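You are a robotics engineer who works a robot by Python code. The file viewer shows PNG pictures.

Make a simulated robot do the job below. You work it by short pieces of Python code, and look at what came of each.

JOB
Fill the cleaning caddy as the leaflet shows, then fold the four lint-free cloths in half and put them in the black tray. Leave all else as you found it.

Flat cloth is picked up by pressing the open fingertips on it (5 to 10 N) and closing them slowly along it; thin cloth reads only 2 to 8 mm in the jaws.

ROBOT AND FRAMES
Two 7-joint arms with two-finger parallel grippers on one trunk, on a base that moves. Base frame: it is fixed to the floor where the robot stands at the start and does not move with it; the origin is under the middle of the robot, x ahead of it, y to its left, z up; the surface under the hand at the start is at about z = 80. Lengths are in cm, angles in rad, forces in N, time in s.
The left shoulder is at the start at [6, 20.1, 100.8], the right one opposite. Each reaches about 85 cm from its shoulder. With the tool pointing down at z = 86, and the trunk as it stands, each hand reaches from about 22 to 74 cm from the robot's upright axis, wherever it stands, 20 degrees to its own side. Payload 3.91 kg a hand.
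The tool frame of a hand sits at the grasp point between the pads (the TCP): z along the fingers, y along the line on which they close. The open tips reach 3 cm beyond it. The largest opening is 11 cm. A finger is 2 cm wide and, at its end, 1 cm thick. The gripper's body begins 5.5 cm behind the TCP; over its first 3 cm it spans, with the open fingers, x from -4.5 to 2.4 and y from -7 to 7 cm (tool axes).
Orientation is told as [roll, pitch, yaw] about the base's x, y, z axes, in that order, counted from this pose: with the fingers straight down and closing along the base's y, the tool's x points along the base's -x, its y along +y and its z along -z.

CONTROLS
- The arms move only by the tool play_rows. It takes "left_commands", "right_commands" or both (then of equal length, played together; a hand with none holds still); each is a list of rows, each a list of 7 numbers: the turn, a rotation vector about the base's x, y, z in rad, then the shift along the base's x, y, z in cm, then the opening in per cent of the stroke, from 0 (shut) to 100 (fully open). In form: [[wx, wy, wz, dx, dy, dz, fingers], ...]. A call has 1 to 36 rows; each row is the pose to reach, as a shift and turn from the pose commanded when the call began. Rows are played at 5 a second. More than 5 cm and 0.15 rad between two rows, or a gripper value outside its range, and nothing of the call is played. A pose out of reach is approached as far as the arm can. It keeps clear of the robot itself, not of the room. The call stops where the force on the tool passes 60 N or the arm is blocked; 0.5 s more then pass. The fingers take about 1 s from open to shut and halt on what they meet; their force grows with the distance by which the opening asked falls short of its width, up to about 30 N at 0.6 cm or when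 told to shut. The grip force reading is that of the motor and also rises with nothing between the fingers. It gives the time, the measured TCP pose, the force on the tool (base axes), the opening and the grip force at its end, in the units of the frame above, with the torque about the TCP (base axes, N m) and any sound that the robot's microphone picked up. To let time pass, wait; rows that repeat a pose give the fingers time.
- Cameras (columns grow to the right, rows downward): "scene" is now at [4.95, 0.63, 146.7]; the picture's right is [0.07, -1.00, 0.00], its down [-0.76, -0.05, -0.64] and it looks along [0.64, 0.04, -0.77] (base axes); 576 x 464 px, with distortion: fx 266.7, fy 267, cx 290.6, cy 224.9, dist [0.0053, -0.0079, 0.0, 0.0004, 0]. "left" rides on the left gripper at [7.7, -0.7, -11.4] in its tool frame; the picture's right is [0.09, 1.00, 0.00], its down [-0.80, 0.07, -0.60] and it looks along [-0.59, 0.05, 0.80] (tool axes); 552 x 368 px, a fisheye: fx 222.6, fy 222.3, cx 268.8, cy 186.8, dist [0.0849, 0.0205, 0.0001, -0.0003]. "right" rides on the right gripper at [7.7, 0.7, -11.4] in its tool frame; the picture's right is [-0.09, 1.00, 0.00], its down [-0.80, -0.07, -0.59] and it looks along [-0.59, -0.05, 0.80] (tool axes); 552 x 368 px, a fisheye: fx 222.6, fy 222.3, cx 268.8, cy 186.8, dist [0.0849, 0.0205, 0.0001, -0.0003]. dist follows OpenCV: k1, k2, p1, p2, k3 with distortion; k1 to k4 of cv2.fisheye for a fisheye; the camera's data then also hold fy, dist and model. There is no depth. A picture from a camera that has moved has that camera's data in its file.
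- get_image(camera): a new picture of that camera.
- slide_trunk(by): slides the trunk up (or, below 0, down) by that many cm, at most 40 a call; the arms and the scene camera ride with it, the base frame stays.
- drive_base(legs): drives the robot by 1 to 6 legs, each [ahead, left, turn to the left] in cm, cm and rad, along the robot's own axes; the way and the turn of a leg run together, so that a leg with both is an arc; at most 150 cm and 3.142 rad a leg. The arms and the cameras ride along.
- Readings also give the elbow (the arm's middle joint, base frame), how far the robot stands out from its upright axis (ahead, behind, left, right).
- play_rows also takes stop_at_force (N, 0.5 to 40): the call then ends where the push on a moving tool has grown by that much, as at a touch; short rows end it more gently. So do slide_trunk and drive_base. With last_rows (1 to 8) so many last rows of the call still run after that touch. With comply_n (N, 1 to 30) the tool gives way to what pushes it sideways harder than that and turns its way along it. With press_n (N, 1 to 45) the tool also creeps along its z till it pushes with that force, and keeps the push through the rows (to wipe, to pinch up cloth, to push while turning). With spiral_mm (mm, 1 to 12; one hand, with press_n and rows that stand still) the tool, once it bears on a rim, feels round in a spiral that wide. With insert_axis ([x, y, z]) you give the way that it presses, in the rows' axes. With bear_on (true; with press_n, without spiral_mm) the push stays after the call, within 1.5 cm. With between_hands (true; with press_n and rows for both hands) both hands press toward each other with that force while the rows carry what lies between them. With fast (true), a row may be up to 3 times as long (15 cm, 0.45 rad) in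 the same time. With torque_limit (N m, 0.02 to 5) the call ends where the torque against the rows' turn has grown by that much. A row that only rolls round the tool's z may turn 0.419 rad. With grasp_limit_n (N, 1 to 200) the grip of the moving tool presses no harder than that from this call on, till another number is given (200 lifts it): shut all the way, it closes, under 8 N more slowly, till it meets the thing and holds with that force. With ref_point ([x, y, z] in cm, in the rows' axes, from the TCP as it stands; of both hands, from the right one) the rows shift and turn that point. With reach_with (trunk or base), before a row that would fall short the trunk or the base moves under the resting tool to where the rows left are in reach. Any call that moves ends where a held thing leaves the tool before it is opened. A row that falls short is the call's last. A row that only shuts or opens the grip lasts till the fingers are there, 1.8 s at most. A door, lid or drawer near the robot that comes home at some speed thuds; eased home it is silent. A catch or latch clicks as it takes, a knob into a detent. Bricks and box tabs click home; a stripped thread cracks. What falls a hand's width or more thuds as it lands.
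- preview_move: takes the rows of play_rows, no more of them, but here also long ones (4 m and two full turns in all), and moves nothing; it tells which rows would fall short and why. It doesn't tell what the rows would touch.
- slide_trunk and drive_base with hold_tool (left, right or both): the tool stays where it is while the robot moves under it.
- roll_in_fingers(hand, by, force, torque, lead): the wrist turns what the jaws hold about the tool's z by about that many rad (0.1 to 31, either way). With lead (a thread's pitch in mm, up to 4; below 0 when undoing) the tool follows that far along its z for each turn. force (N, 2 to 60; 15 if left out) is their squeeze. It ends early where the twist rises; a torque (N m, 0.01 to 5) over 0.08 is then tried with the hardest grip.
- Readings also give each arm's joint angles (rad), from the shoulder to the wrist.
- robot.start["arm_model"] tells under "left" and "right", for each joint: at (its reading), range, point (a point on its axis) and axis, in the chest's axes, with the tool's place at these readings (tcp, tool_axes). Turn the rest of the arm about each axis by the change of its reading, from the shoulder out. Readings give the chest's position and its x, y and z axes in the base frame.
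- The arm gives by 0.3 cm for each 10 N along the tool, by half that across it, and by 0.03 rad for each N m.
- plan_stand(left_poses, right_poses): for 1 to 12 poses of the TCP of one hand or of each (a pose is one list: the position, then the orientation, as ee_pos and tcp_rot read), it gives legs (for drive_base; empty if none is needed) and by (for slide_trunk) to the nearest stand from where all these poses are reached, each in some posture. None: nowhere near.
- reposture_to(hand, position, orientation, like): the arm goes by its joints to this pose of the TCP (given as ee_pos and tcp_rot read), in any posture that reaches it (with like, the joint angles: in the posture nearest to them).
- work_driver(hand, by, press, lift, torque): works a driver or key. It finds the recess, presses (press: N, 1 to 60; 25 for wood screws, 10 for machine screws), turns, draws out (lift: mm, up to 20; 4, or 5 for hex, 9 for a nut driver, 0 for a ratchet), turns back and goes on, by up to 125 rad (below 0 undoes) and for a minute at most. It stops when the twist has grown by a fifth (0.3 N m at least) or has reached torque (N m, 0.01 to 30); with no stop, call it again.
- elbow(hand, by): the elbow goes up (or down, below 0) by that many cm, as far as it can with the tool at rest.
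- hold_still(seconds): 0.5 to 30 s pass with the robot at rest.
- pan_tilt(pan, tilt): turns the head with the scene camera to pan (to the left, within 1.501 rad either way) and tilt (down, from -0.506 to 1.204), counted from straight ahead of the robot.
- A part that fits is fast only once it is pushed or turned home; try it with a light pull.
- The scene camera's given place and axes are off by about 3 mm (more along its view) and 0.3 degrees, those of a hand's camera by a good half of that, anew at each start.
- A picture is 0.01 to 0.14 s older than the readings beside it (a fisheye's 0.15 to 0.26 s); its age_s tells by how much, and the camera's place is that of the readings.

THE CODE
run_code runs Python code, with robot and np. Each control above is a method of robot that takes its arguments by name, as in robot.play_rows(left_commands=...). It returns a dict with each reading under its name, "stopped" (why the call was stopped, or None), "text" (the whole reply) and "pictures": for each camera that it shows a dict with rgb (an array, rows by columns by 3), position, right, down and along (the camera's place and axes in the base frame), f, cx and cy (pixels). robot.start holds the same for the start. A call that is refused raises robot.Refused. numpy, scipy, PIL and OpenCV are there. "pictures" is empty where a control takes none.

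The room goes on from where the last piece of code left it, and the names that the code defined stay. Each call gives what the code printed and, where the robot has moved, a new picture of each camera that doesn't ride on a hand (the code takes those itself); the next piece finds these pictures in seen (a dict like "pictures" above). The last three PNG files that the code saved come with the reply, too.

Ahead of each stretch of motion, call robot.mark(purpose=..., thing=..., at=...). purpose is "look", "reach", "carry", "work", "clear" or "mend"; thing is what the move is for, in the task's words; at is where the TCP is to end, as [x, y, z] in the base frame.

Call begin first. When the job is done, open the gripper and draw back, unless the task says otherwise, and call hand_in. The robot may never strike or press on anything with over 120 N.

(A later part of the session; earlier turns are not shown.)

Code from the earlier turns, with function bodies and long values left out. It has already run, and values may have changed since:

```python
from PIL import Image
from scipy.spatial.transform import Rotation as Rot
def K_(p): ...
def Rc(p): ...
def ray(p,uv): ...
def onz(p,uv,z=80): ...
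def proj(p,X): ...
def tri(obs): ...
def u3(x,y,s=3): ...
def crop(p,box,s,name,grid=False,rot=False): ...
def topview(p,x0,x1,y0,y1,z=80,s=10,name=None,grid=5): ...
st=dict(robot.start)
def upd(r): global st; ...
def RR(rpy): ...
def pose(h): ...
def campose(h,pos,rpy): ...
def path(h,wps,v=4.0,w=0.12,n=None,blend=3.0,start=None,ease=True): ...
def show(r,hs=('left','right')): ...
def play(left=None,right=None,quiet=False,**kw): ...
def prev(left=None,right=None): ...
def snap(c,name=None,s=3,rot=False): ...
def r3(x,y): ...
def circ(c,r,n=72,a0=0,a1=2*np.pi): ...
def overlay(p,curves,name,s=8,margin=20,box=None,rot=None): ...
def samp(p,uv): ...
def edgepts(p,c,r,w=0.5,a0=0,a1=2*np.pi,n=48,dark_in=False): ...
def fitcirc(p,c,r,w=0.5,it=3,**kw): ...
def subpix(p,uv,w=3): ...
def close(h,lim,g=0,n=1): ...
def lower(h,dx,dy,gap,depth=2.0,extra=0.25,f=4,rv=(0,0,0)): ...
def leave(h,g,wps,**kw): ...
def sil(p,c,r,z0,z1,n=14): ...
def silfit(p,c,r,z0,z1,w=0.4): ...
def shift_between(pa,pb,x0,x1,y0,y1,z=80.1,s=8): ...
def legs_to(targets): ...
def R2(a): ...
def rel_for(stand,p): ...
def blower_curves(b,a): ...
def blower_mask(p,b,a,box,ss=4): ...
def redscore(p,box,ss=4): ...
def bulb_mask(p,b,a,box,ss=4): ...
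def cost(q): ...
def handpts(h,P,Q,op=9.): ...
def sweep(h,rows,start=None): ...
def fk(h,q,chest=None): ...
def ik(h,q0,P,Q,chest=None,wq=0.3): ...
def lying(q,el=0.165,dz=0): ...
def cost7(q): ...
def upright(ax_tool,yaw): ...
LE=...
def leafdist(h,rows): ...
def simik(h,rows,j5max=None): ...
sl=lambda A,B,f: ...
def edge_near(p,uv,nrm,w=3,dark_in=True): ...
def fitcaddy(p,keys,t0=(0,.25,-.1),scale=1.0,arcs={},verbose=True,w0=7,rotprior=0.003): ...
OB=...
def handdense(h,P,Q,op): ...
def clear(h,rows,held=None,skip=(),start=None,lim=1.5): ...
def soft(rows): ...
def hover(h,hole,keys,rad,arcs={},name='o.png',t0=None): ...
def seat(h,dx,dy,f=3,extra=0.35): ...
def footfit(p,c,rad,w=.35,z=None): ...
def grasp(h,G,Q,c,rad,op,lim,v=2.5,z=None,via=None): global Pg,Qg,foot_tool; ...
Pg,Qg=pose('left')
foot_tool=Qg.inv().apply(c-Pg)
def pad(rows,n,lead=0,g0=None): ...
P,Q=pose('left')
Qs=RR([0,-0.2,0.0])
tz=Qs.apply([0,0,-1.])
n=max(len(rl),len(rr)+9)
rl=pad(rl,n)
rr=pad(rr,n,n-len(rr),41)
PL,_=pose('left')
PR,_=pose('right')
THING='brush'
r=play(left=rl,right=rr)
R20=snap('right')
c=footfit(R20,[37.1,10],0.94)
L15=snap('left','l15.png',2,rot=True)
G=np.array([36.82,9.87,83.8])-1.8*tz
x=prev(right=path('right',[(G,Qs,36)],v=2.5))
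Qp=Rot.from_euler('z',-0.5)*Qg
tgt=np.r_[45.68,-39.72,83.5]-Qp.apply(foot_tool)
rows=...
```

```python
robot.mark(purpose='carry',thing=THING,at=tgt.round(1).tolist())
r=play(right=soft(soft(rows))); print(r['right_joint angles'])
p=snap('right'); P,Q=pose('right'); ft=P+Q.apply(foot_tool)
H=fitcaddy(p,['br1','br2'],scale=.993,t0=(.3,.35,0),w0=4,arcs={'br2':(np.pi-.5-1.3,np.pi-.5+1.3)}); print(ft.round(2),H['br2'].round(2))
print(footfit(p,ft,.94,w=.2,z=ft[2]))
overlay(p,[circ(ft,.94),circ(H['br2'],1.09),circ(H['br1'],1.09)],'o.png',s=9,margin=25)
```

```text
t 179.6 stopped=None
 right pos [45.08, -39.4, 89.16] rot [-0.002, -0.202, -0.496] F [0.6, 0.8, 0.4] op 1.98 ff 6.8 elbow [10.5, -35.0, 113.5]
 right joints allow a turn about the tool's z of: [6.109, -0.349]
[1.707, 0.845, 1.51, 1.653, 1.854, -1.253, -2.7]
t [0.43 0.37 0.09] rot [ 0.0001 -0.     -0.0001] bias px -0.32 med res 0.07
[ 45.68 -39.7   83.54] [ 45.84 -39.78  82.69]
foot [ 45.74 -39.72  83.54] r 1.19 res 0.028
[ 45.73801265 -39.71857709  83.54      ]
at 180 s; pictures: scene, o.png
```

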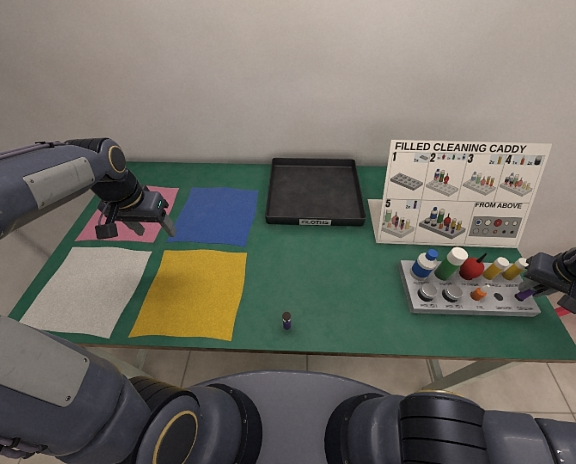

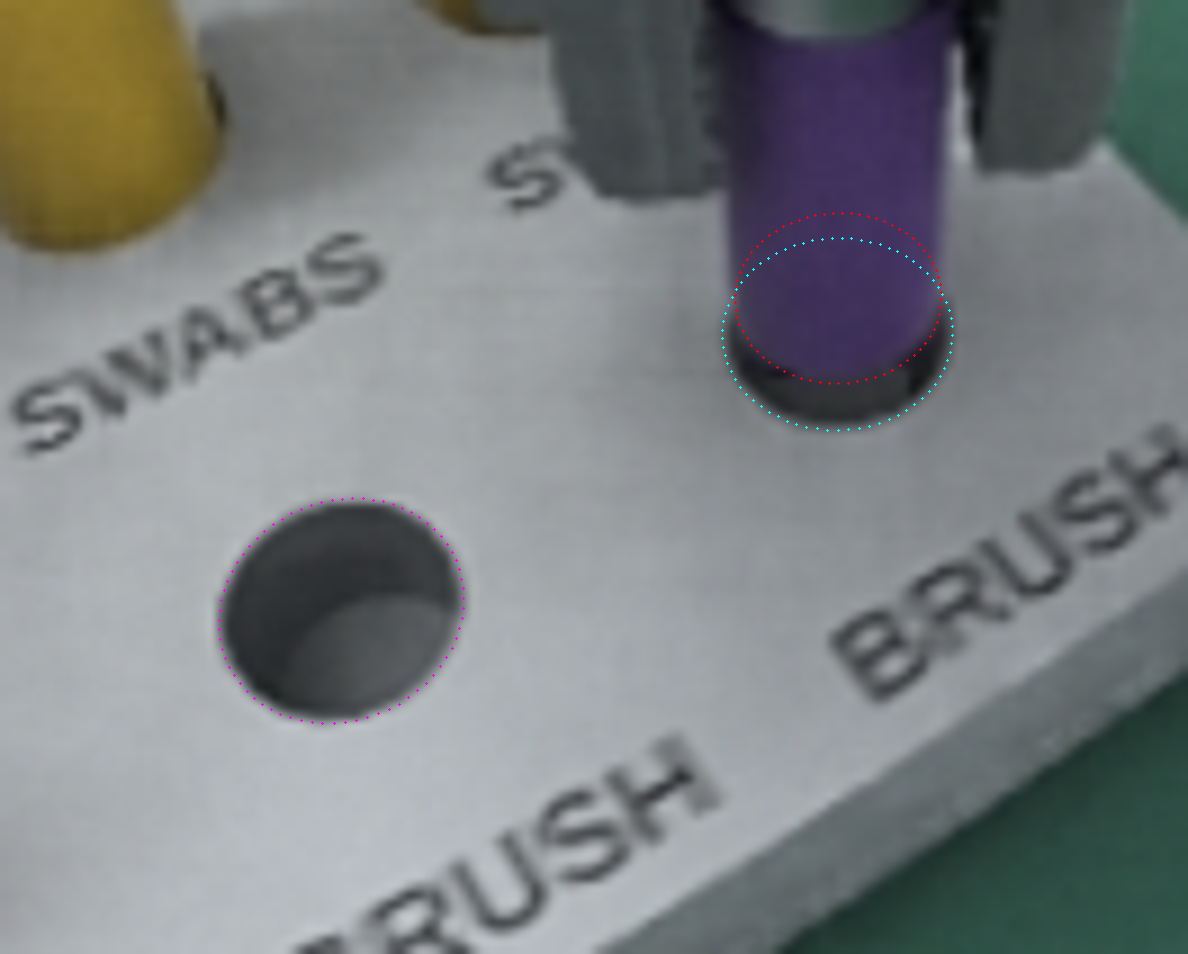

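```python
Hb=H
r=seat('right',0.15,-0.06)
assert abs(r['right_ee_pos'][2]-Pg[2]-.79)<.25
OB['br2']=[45.6,-39.65,1.0,87.6]
P,Q=pose('right'); Qs=RR([0,-0.2,0.15]); tz=Qs.apply([0,0,-1.]); G=np.array([36.4,18.75,83.8])-1.8*tz; print(G)
rows=soft(leave('right',27,[(P+[-1,.5,6.5],None,27),([40,-28,95.5],sl(Q,Qs,.2),36),([36,10,95],sl(Q,Qs,.9),42),(G+[-1,0,7],Qs,42)],v=4.3))
clear('right',rows); x=prev(right=rows); print(len(rows)); assert x['text'].startswith('every')
robot.mark(purpose='reach',thing=THING,at=G.round(1).tolist())
r=play(right=rows); print(r['right_joint angles'])
R21=snap('right'); c=footfit(R21,[36.6,18.8],0.94); overlay(R21,[circ(c,.94),circ(c+[0,0,6.8],.95)],'o2.png',s=7,margin=25)
```

```text
t 182.3 stopped=stopped in row 10 (right hand): the force on the tool changed by as much as was asked; the commanded pose now lies on the row's line, as far along as the tool got
 right pos [45.23, -39.45, 86.31] rot [-0.002, -0.202, -0.496] F [0.9, 0.4, 0.5] op 1.98 ff 7.5 elbow [10.9, -35.6, 112.1]
 right joints allow a turn about the tool's z of: [6.283, -0.349] | stopped in row 10 (right hand): the force on the tool changed by as much as was asked; the commanded pose now lies on the row's line, as far along as the tool got
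height over the table at rest: 0.79
[36.04641072 18.69656021 85.56411984]
close: {('fing', 'br2'): 0.2}
right hand would fall short: row 17, 18, 19 (row 17: joint 3, 5 at its end (1 is at the shoulder); short by 3.1 cm and 0.017 rad; another posture of the arm reaches the last pose; with reach_with the robot looks for a place from which the rows are in reach)
19
Traceback (most recent call last):
  File "code77", line 8, in <module>
    clear('right',rows); x=prev(right=rows); print(len(rows)); assert x['text'].startswith('every')
                                                                      ~~~~~~~~~~~~~~~~~~~~^^^^^^^^^
AssertionError
at 182 s; pictures: scene, o.png
```

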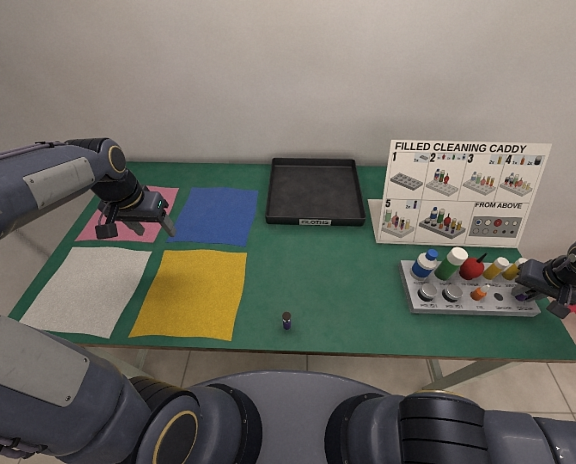

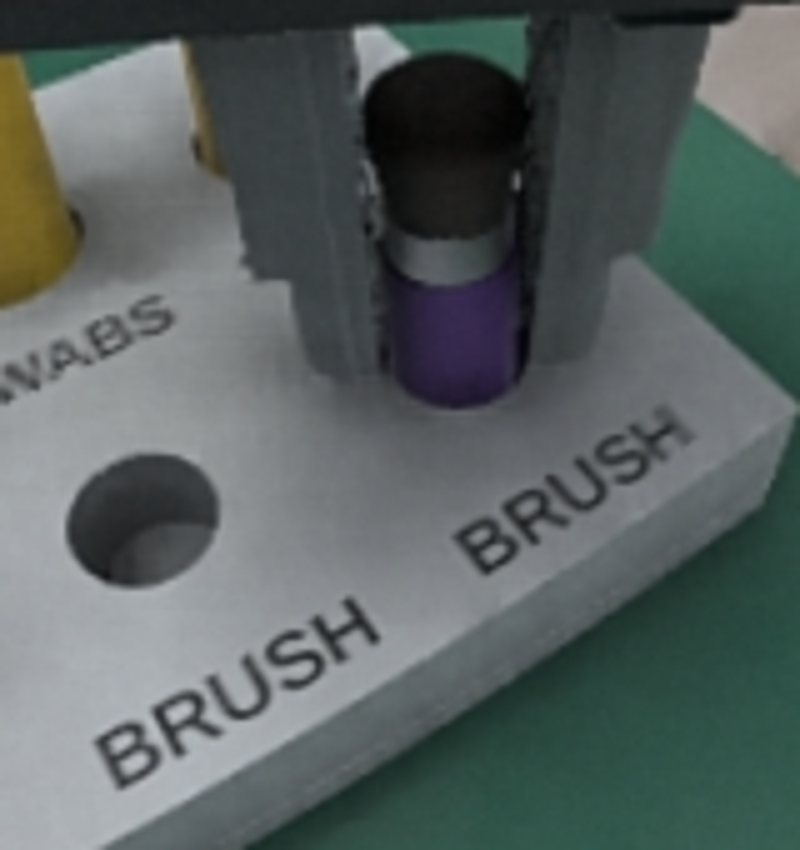

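```python
q0=np.array(robot.start['right_joint angles'])
Pt=np.array([35.2,18.6,97.0])
q,e=ik('right',q0,Pt,Qs,wq=0.5); q,e=ik('right',q,Pt,Qs,wq=0.05); print(q.round(2),e,fk('right',q)[2][3].round(0))
rows=leave('right',27,[(P+[-1,.5,7],None,27),([40,-34,103],sl(Q,Qs,.2),42)])
clear('right',rows); x=prev(right=rows); assert x['text'].startswith('every')
robot.mark(purpose='reach',thing=THING,at=G.round(1).tolist())
r=play(right=rows)
r=upd(robot.reposture_to(hand='right',position=Pt.tolist(),orientation=[0,-0.2,0.15],like=q.round(3).tolist())); show(r,['right']); print(r['right_joint angles'])
R21=snap('right'); c=footfit(R21,[36.6,18.8],0.94); overlay(R21,[circ(c,.94),circ(c+[0,0,6.8],.95)],'o2.png',s=7,margin=25)
```

```text
[-0.8   0.36  0.22  2.1  -0.52  0.93  1.2 ] 2.386416919808256e-07 [ 22.  -7. 134.]
close: {('fing', 'br2'): 0.2}
every row is in reach
t 185.0 stopped=None
 right pos [39.99, -33.98, 102.97] rot [0.002, -0.204, -0.367] F [0.8, 0.4, -0.1] op 4.48 ff 0.0 elbow [5.3, -31.9, 117.7]
 right joints allow a turn about the tool's z of: [6.109, -0.349]
t 192.2 stopped=None
 right pos [35.22, 18.59, 97.01] rot [0.0, -0.197, 0.148] F [0.5, 0.5, 0.2] op 4.48 ff 0.1 elbow [22.0, -7.0, 133.6]
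[-0.796, 0.349, 0.225, 2.11, -0.522, 0.932, 1.197]
foot [36.53 18.7  79.9 ] r 0.95 res 0.014
at 192 s; pictures: scene, o2.png
```

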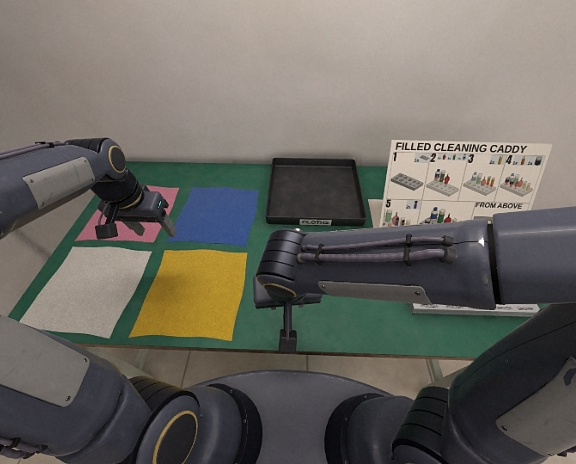

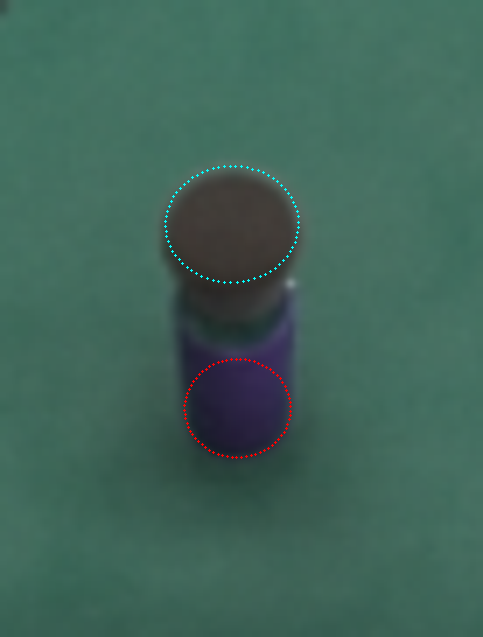

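```python
G=np.array([36.35,18.63,83.8])-1.8*tz
x=prev(right=path('right',[(G,Qs,36)],v=2.5)); assert x['text'].startswith('every')
c2=grasp('right',G,Qs,c,0.94,36,8,v=3,via=(G+[-.3,0,4],Qs,42))
Qp=Rot.from_euler('z',-0.15-0.15)*Qg
tgt=np.r_[Hb['br1'][:2]+[-.05,0],83.5]-Qp.apply(foot_tool)
rows=path('right',[(Pg+[0,-.5,5.5],Qg,None),([37.5,-8,93],sl(Qg,Qp,.4),None),([38.5,-28,93],sl(Qg,Qp,.9),None),(tgt+[-1.8,0,2.5],Qp,None),(tgt,None,None)],blend=2.5)
clear('right',rows,held=(foot_tool,1.0),skip=['br1'],lim=2.5); x=prev(right=rows); print(len(rows),tgt); assert x['text'].startswith('every') and 1.8<st['right_opening']<2.2
robot.mark(purpose='carry',thing=THING,at=tgt.round(1).tolist())
r=play(right=soft(soft(rows))); print(r['right_joint angles'])
p=snap('right'); P,Q=pose('right'); ft=P+Q.apply(foot_tool)
h=fitcirc(p,[Hb['br1'][0],Hb['br1'][1],82.62],1.08,w=.35,dark_in=True,a0=np.pi-.15-1.35,a1=np.pi-.15+1.35); print('hole',h,'foot',ft.round(2))
footfit(p,ft,.94,w=.2,z=ft[2])
overlay(p,[circ(ft,.94),circ(h[0],h[1])],'o.png',s=10,margin=25)
```

```text
every row is in reach
foot [36.6 18.8 79.9] r 0.95 res 0.008
t 196.1 stopped=None
 right pos [35.91, 18.57, 85.58] rot [-0.002, -0.197, 0.148] F [1.0, 0.8, 0.0] op 1.98 ff 6.4 elbow [27.2, 1.2, 131.7]
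 right joints allow a turn about the tool's z of: [2.793, -4.887]
foot [36.61 18.7  79.9 ] r 0.89 res 0.007
close: {('fing', 'oil'): 1.6, ('fing', 'br2'): 2.0}
every row is in reach
18 [ 44.98684738 -34.4619782   89.18      ]
t 201.0 stopped=None
 right pos [45.04, -34.48, 89.18] rot [0.002, -0.202, -0.152] F [0.8, 0.8, 0.1] op 1.98 ff 7.0 elbow [24.8, -17.01, 130.1]
 right joints allow a turn about the tool's z of: [4.538, -2.443]
[0.209, 0.335, -0.677, 1.773, 0.162, 0.691, -0.803]
hole (array([ 45.68278634, -34.47539301,  82.62      ]), np.float64(1.0404551409427885), np.float64(0.0037855985714906337)) foot [ 45.78 -34.54  83.5 ]
foot [ 45.77 -34.56  83.5 ] r 1.12 res 0.019
at 201 s; pictures: scene, o.png
```

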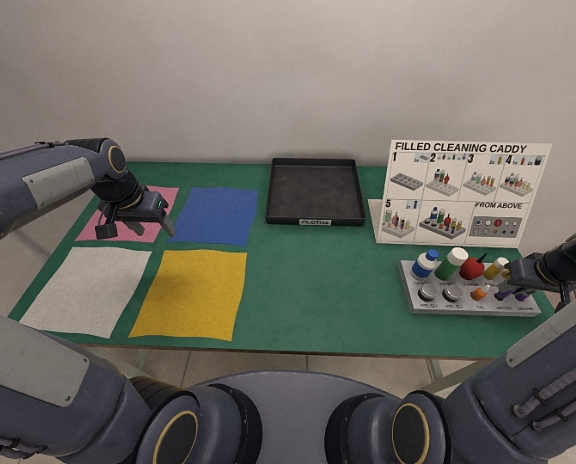

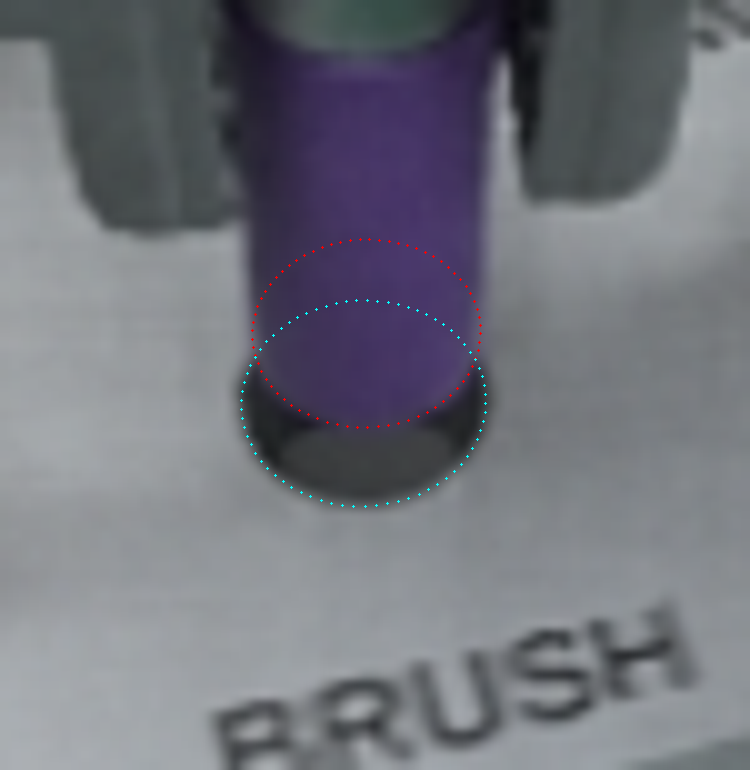

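```python
r=seat('right',-0.04,0.05)
S15=snap('scene'); topview(S15,26,104,-10,94,z=80.7,s=12,name='top.png')
```

```text
t 203.7 stopped=stopped in row 10 (right hand): the force on the tool changed by as much as was asked; the commanded pose now lies on the row's line, as far along as the tool got
 right pos [45.02, -34.44, 86.36] rot [0.002, -0.201, -0.152] F [0.9, 0.5, 0.0] op 1.98 ff 5.6 elbow [26.4, -17.8, 129.1]
 right joints allow a turn about the tool's z of: [4.538, -3.142] | stopped in row 10 (right hand): the force on the tool changed by as much as was asked; the commanded pose now lies on the row's line, as far along as the tool got
height over the table at rest: 0.78
at 204 s; pictures: scene, o.png, top.png
```

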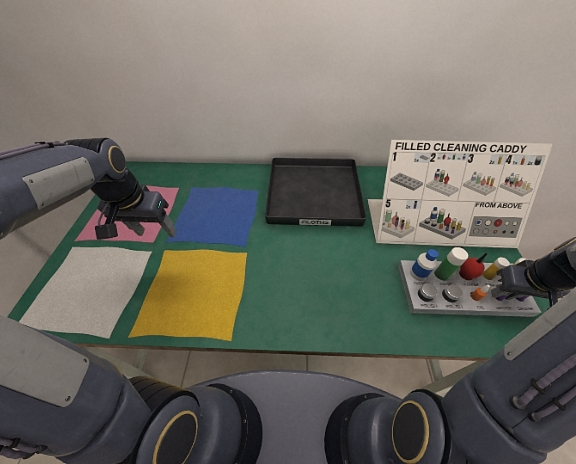

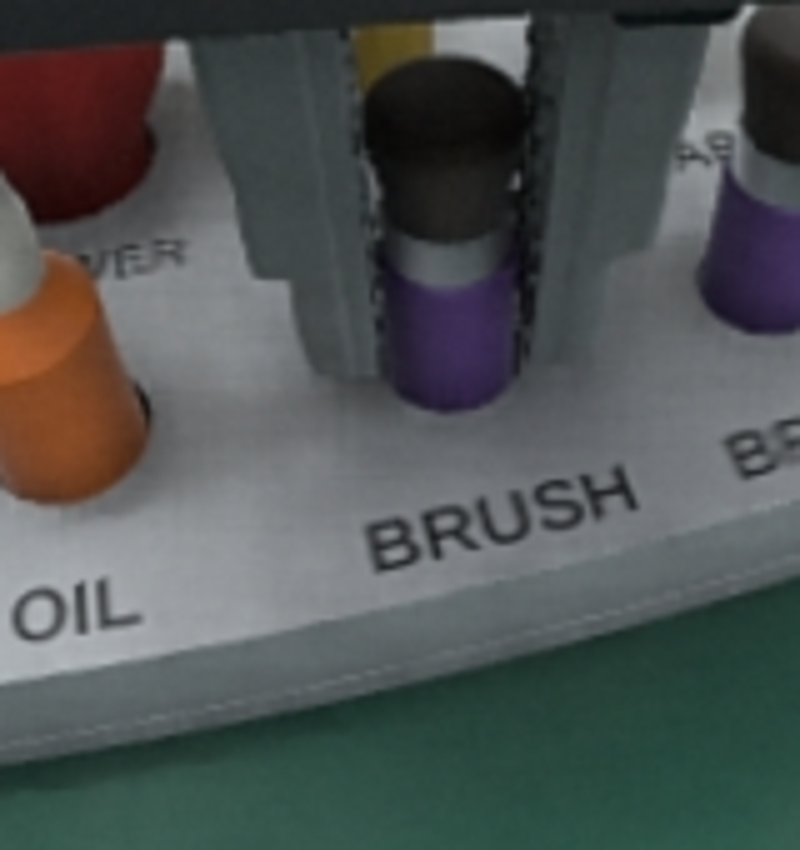

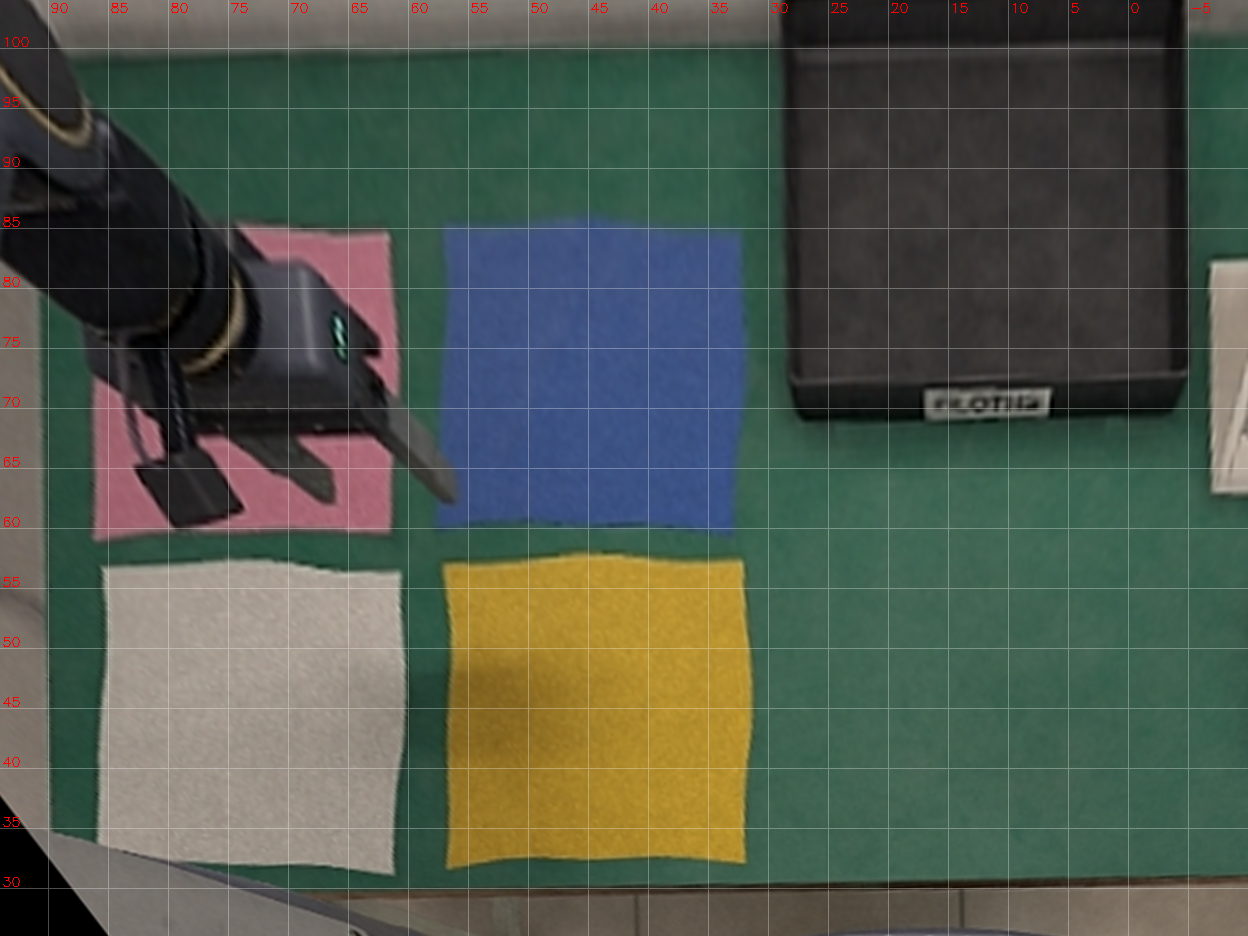

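```python
OB['br1']=[45.5,-34.5,1.0,87.6]
QL=RR([0,0,-np.pi/2]); QR=RR([0,0,np.pi/2])
P,Q=pose('right')
rr=leave('right',27,[(P+[-1.2,0,7],None,27),([42,-26,99],sl(Q,QR,.2),45),([43,-4,98],sl(Q,QR,.8),45),([44.7,5.5,93],QR,45)])
rl=path('left',[([44.5,26.6,93],QL,45)],n=len(rr))
clear('right',rr); x=prev(left=rl,right=rr); print(len(rr)); assert x['text'].startswith('every')
robot.mark(purpose='clear',thing='brush',at=[44.7,5.5,93])
r=play(left=rl,right=rr); print(r['left_joint angles'],r['right_joint angles'])
S16=snap('scene'); crop(S16,(380,220,560,330),8,'o.png')
robot.mark(purpose='reach',thing='yellow cloth',at=[44.7,33.7,93])
r=upd(robot.drive_base(legs=legs_to([(7.8,44.2,0)])[0])); show(r); print(r['robot x, y, heading'])
L16=snap('left'); R22=snap('right')
Image.fromarray(np.hstack([topview(L16,28,62,28,62,80.25,s=22),topview(R22,28,62,28,62,80.1,s=22)])).save('top.png')
```

```text
close: {('fing', 'oil'): 1.4, ('fing', 'br1'): 0.2, ('fing', 'br2'): 0.9}
every row is in reach
19
t 208.4 stopped=None
 left pos [44.48, 26.66, 92.98] rot [-0.002, -0.002, -1.573] F [-0.2, 0.3, -0.4] op 5.17 ff 0.0 elbow [24.9, 42.3, 132.4]
 right pos [44.68, 5.58, 93.03] rot [0.0, 0.0, 1.571] F [1.0, 0.5, 0.1] op 4.98 ff 0.1 elbow [24.5, -8.9, 132.7]
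 left joints allow a turn about the tool's z of: [2.269, -5.236] | right joints allow a turn about the tool's z of: [5.411, -2.269]
[-0.449, 0.367, -0.038, 2.033, -0.386, 0.922, -0.897] [-0.529, 0.37, -0.145, 2.03, -0.344, 0.913, -0.946]
t 210.7 stopped=None
 left pos [44.03, 55.42, 92.96] rot [-0.002, -0.002, -1.567] F [0.1, 0.2, 0.1] op 5.17 ff 0.1 elbow [24.4, 70.9, 132.4]
 right pos [44.33, 34.25, 93.04] rot [0.0, 0.0, 1.576] F [1.1, 0.6, 0.6] op 4.98 ff 0.1 elbow [24.2, 19.7, 132.7]
[8.05, 44.68, 0.006]
at 211 s; pictures: scene, o.png, top.png
```

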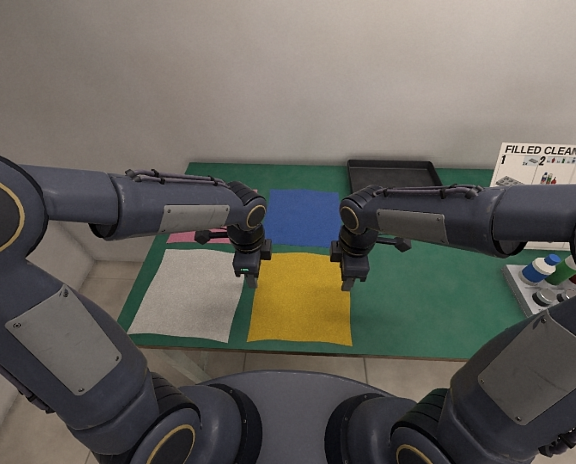

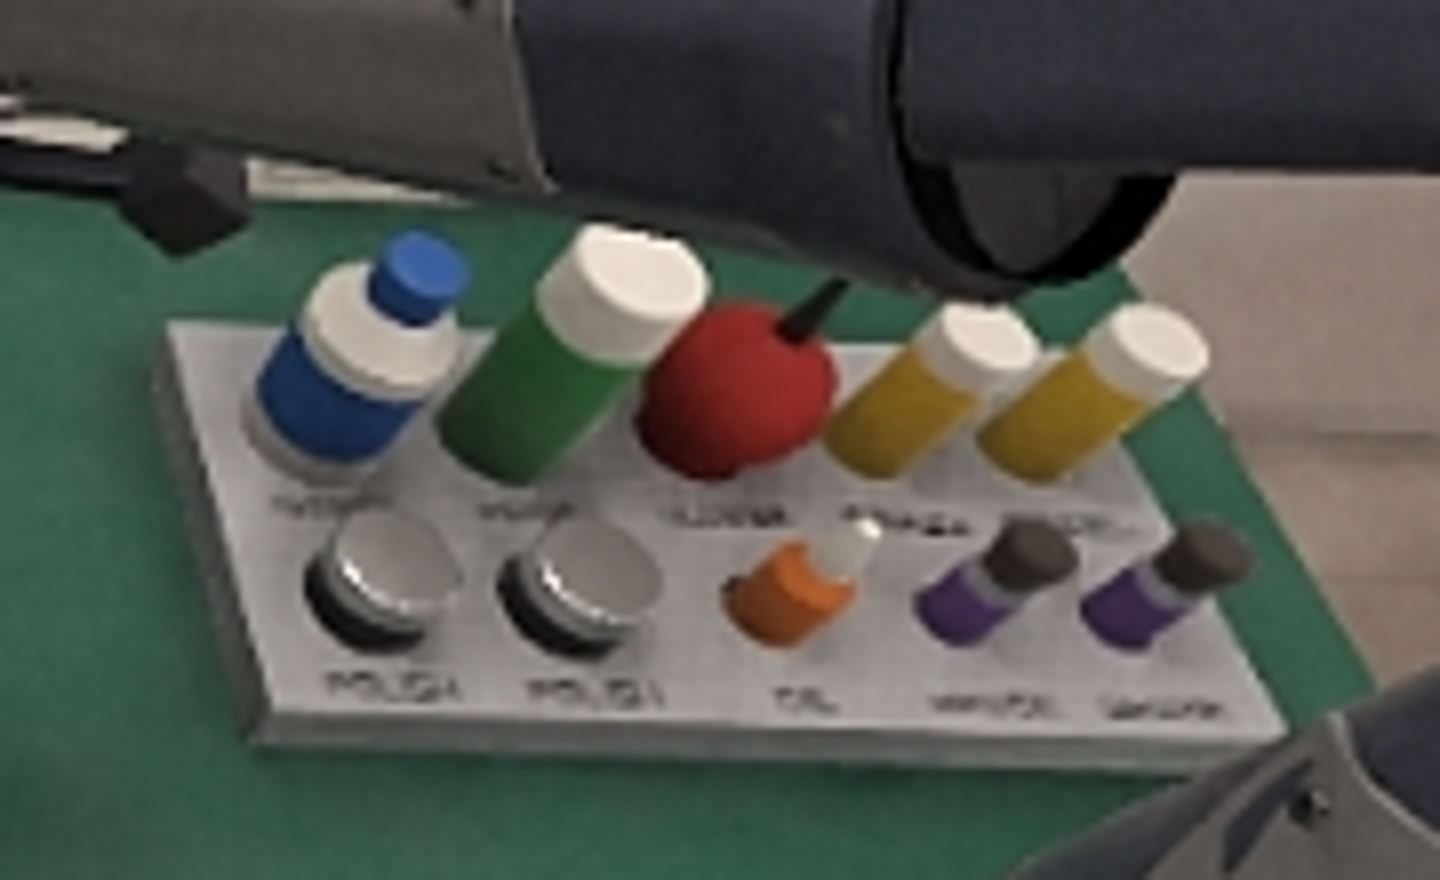

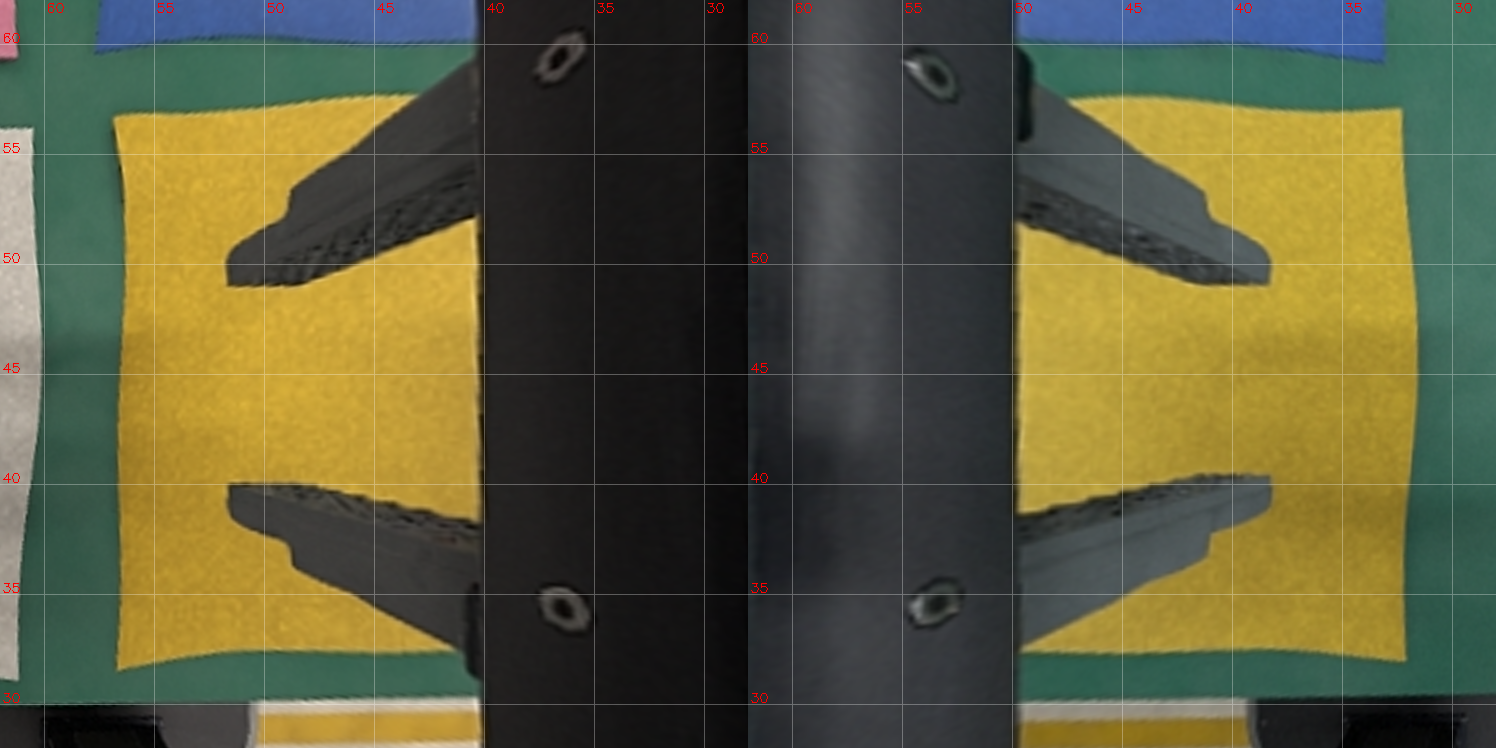

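```python
def both(wl,wr,v=4.0,w=0.12,blend=3.0,softend=False):
    n=max(len(path('left',wl,v,w,blend=blend)),len(path('right',wr,v,w,blend=blend)))
    a,b=path('left',wl,v,w,n=n,blend=blend),path('right',wr,v,w,n=n,blend=blend)
    return (soft(a),soft(b)) if softend else (a,b)
def pinch(g0=45,press=7):
    gs=[g0,g0,g0]+list(np.linspace(g0,0,9)[1:])+[0,0]
    rows=np.array([[0,0,0,0,0,0,g] for g in gs],float)
    return play(left=rows,right=rows,press_n=press,grasp_limit_n=30)
robot.mark(purpose='reach',thing='yellow cloth',at=[44.65,33.6,83.5])
a,b=both([([44.6,54.6,83.6],QL,45)],[([44.65,33.6,83.6],QR,45)],v=3)
r=play(left=a,right=b)
robot.mark(purpose='work',thing='yellow cloth',at=[44.65,33.6,83.1])
r=pinch()
L17=snap('left'); R23=snap('right')
def pair(pl,pr,name,box=(130,20,420,240),s=3):
    ims=[np.array(Image.fromarray(p['rgb']).crop(box).resize(((box[2]-box[0])*s,(box[3]-box[1])*s),Image.BICUBIC).rotate(180)) for p in(pl,pr)]
    Image.fromarray(np.hstack(ims)).save(name)
pair(L17,R23,'o.png')
```

```text
t 212.2 stopped=None
 left pos [44.53, 54.58, 83.57] rot [-0.002, -0.002, -1.566] F [0.0, 0.3, -0.1] op 5.17 ff 0.0 elbow [31.3, 67.0, 129.6]
 right pos [44.64, 33.63, 83.55] rot [0.0, 0.0, 1.576] F [0.9, 0.6, 0.3] op 4.98 ff 0.0 elbow [30.8, 22.9, 130.1]
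 left joints allow a turn about the tool's z of: [2.618, -5.236] | right joints allow a turn about the tool's z of: [5.236, -2.618]
t 215.3 stopped=None
 left pos [44.65, 54.55, 83.12] rot [0.003, 0.0, -1.567] F [1.4, -1.1, 3.1] op 0.23 ff 29.9 elbow [31.6, 66.7, 129.4]
 right pos [44.65, 33.65, 83.15] rot [0.002, 0.004, 1.567] F [0.2, 0.5, 9.3] op 0.27 ff 29.8 elbow [31.1, 23.2, 129.9]
 left joints allow a turn about the tool's z of: [2.618, -5.236] | right joints allow a turn about the tool's z of: [5.236, -2.618]
at 215 s; pictures: scene, o.png
```

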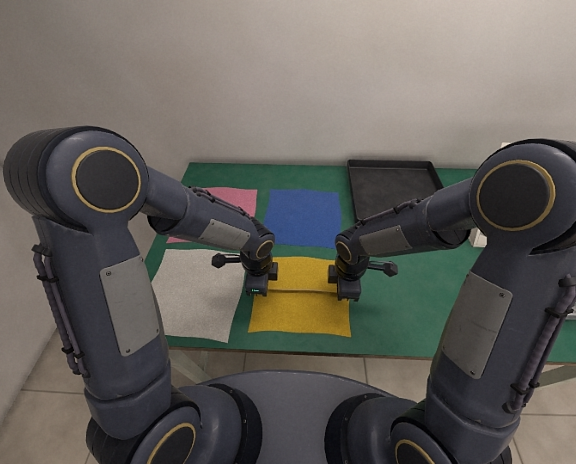

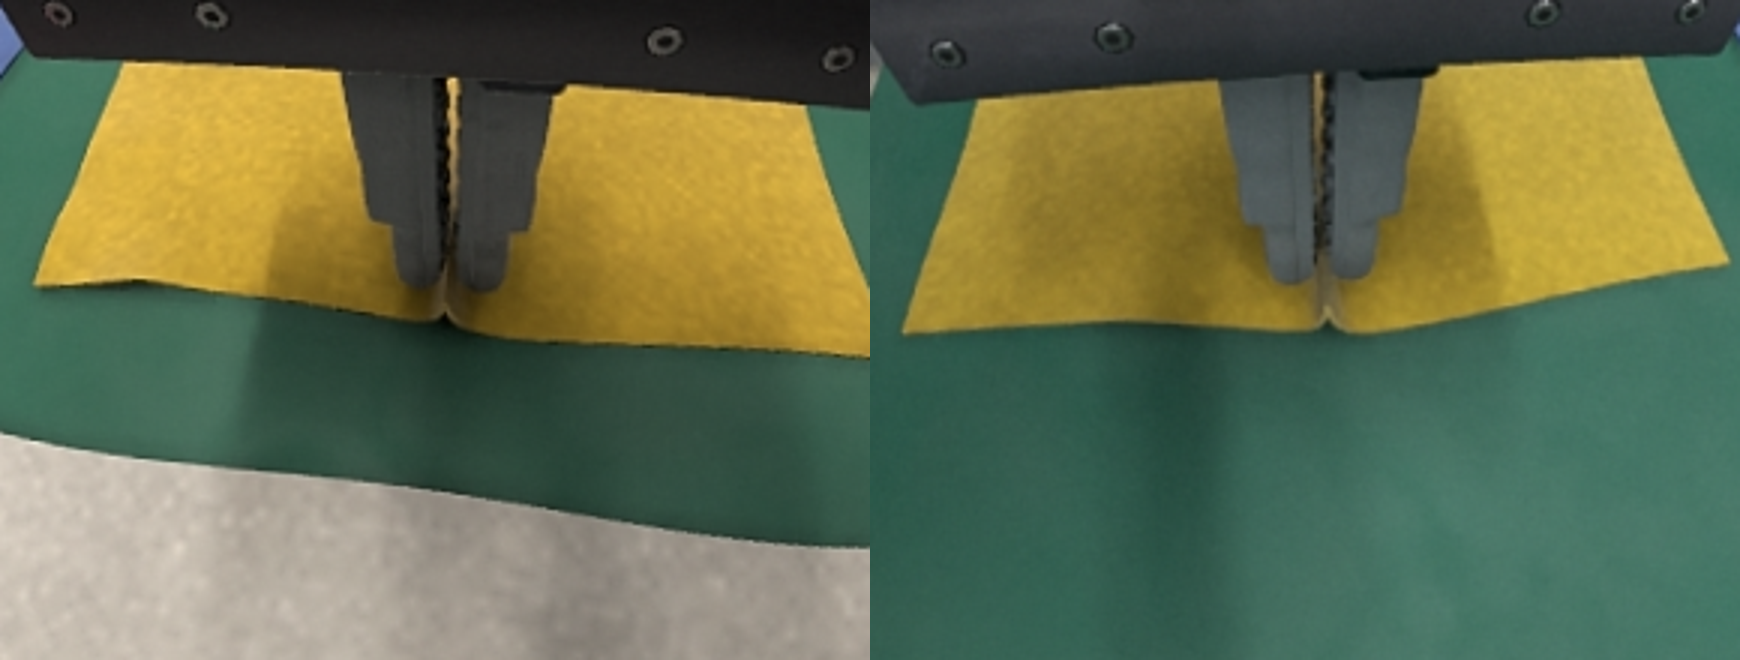

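```python
S17=snap('scene')
Image.fromarray(np.hstack([topview(L17,28,62,36,62,80.25,s=20),topview(S17,28,62,28,62,80.7,s=20),topview(R23,28,62,28,54,80.1,s=20)])).save('top.png')
```

```text
at 215 s; pictures: top.png
```

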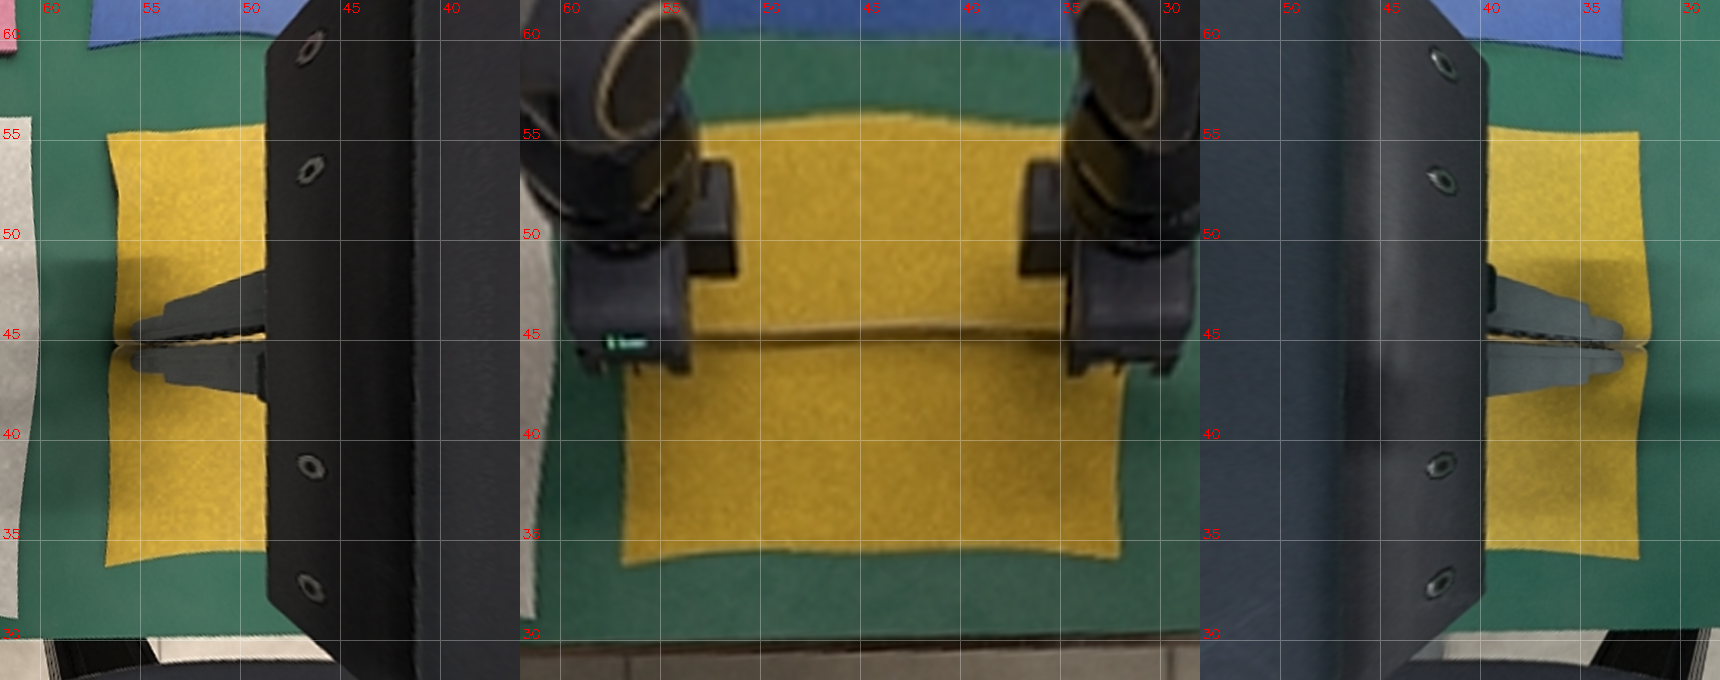

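```python
TRAY=np.array([[x,y,84.] for x in(68.8,99.8) for y in np.linspace(-3.7,27.6,32)]+[[x,y,84.] for y in(-3.7,27.6) for x in np.linspace(68.8,99.8,32)])
overlay(L15,[TRAY,TRAY-[0,0,4]],'o.png',s=6,margin=10)
print('cam end',onz(S17,[(398,268),(211,259)],95.5).round(1))
def ori(Q0,tilt,lean=0): return Rot.from_euler('y',-tilt)*Rot.from_euler('x',-lean)*Q0
def tipwp(tip,Q,g=None): return (np.array(tip,float)-3*Q.apply([0,0,-1.]),Q,g)
def tips(h):
    P,Q=pose(h); return P+3*Q.apply([0,0,-1.])
def trayclear(h,rows,start=None):
    P,Q=pose(h) if start is None else start; m={}
    for w in rows:
        for k,v in handdense(h,P+w[3:6],Rot.from_rotvec(w[:3])*Q,w[6]*.11).items():
            m[k+'-tray']=min(m.get(k+'-tray',99),np.linalg.norm(v[:,None]-TRAY[None],axis=2).min())
            m[k+'-leaf']=min(m.get(k+'-leaf',99),np.linalg.norm(v[:,None]-LE[None],axis=2).min())
    print(h,{k:round(float(v),1) for k,v in m.items() if v<6})
tl,tr_=tips('left'),tips('right'); print(tl,tr_)
YC=13.0; BY=14.0; half=(tl[1]-tr_[1])/2; LEAN=0.22
bx,by,bh=st['robot x, y, heading']; yc=YC-BY+by
wl=[tipwp(tl+[0,0,15],QL),tipwp([65,yc+half,98],ori(QL,.35)),tipwp([90,yc+half,97.5],ori(QL,.85))]
wr=[tipwp(tr_+[0,0,15],QR),tipwp([65,yc-half,98],ori(QR,.35,LEAN*.6)),tipwp([90,yc-half,97.5],ori(QR,.85,LEAN))]
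a,b=both(wl,wr,v=3.5); print(len(a)); prev(left=a,right=b)
Pl,Ql=pose('left'); Pr,Qr=pose('right')
print([round(float(np.linalg.norm(Pl+u[3:6]+3*(Rot.from_rotvec(u[:3])*Ql).apply([0,0,-1])-Pr-w[3:6]-3*(Rot.from_rotvec(w[:3])*Qr).apply([0,0,-1]))),2) for u,w in zip(a,b)])
def laypath(h,Q0,y,x0,lean,zf=80.35,start=None,n=None,L=11.):
    pts=[(0,L+1.5,.85),(-2.8,L-1,.8),(-6.2,7.6,.72),(-9.3,4.8,.64),(-11.8,2.4,.56),(-13.8,1.0,.52)]
    return [tipwp([x0+dx,y,zf+hh],ori(Q0,t,lean)) for dx,hh,t in pts]
s0=(wr[-1][0]+[0,BY-by,0],wr[-1][1])
trayclear('right',path('right',laypath('right',QR,YC-half,92,LEAN),v=2.2,start=s0),start=s0)
```

```text
cam end [[44.6 23.2 95.5]
 [44.6 65.1 95.5]]
[44.65899992 54.55003417 80.1200135 ] [44.64395449 33.63802292 80.15003   ]
19
every row is in reach
[20.91, 20.91, 20.91, 20.91, 20.91, 20.91, 20.91, 20.91, 20.91, 20.91, 20.91, 20.91, 20.91, 20.91, 20.91, 20.91, 20.91, 20.91, 20.91]
right {'fing-tray': 5.1, 'body-tray': 0.9, 'cam-leaf': 2.5}
at 215 s; pictures: scene, o.png
```

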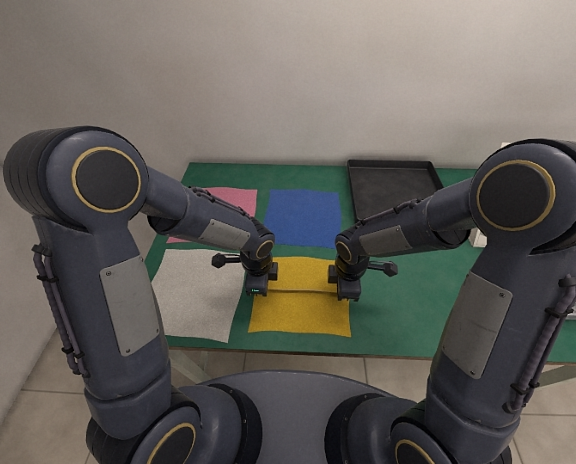

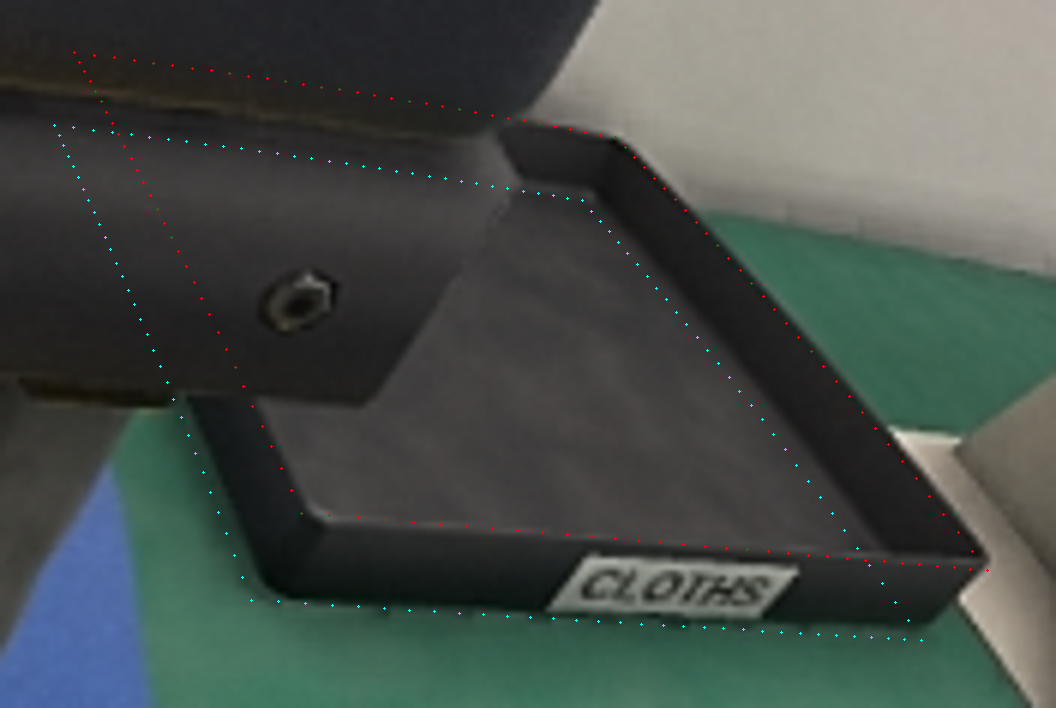

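```python
robot.mark(purpose='work',thing='yellow cloth',at=wr[-1][0].round(1).tolist())
r=play(left=a,right=b); print(r['left_joint angles'],r['right_joint angles'])
L18=snap('left'); R24=snap('right'); pair(L18,R24,'o.png',box=(60,0,500,240),s=2)
S18=snap('scene'); crop(S18,(200,100,420,260),6,'o2.png')
```

```text
t 219.6 stopped=None
 left pos [87.72, 54.18, 99.28] rot [0.846, 0.002, -1.576] F [0.3, -3.1, 0.8] op 0.23 ff 29.9 elbow [42.5, 62.8, 118.3]
 right pos [87.82, 33.83, 99.2] rot [-0.862, 0.143, 1.417] F [1.1, 2.2, 0.3] op 0.27 ff 30.0 elbow [42.5, 30.5, 117.6]
 left joints allow a turn about the tool's z of: [2.094, -4.712] | right joints allow a turn about the tool's z of: [4.363, -2.094]
[-0.271, 1.096, -0.079, 0.731, -0.648, 0.607, -1.073] [-0.368, 1.155, -0.304, 0.675, -0.693, 0.71, -0.901]
at 220 s; pictures: scene, o.png, o2.png
```

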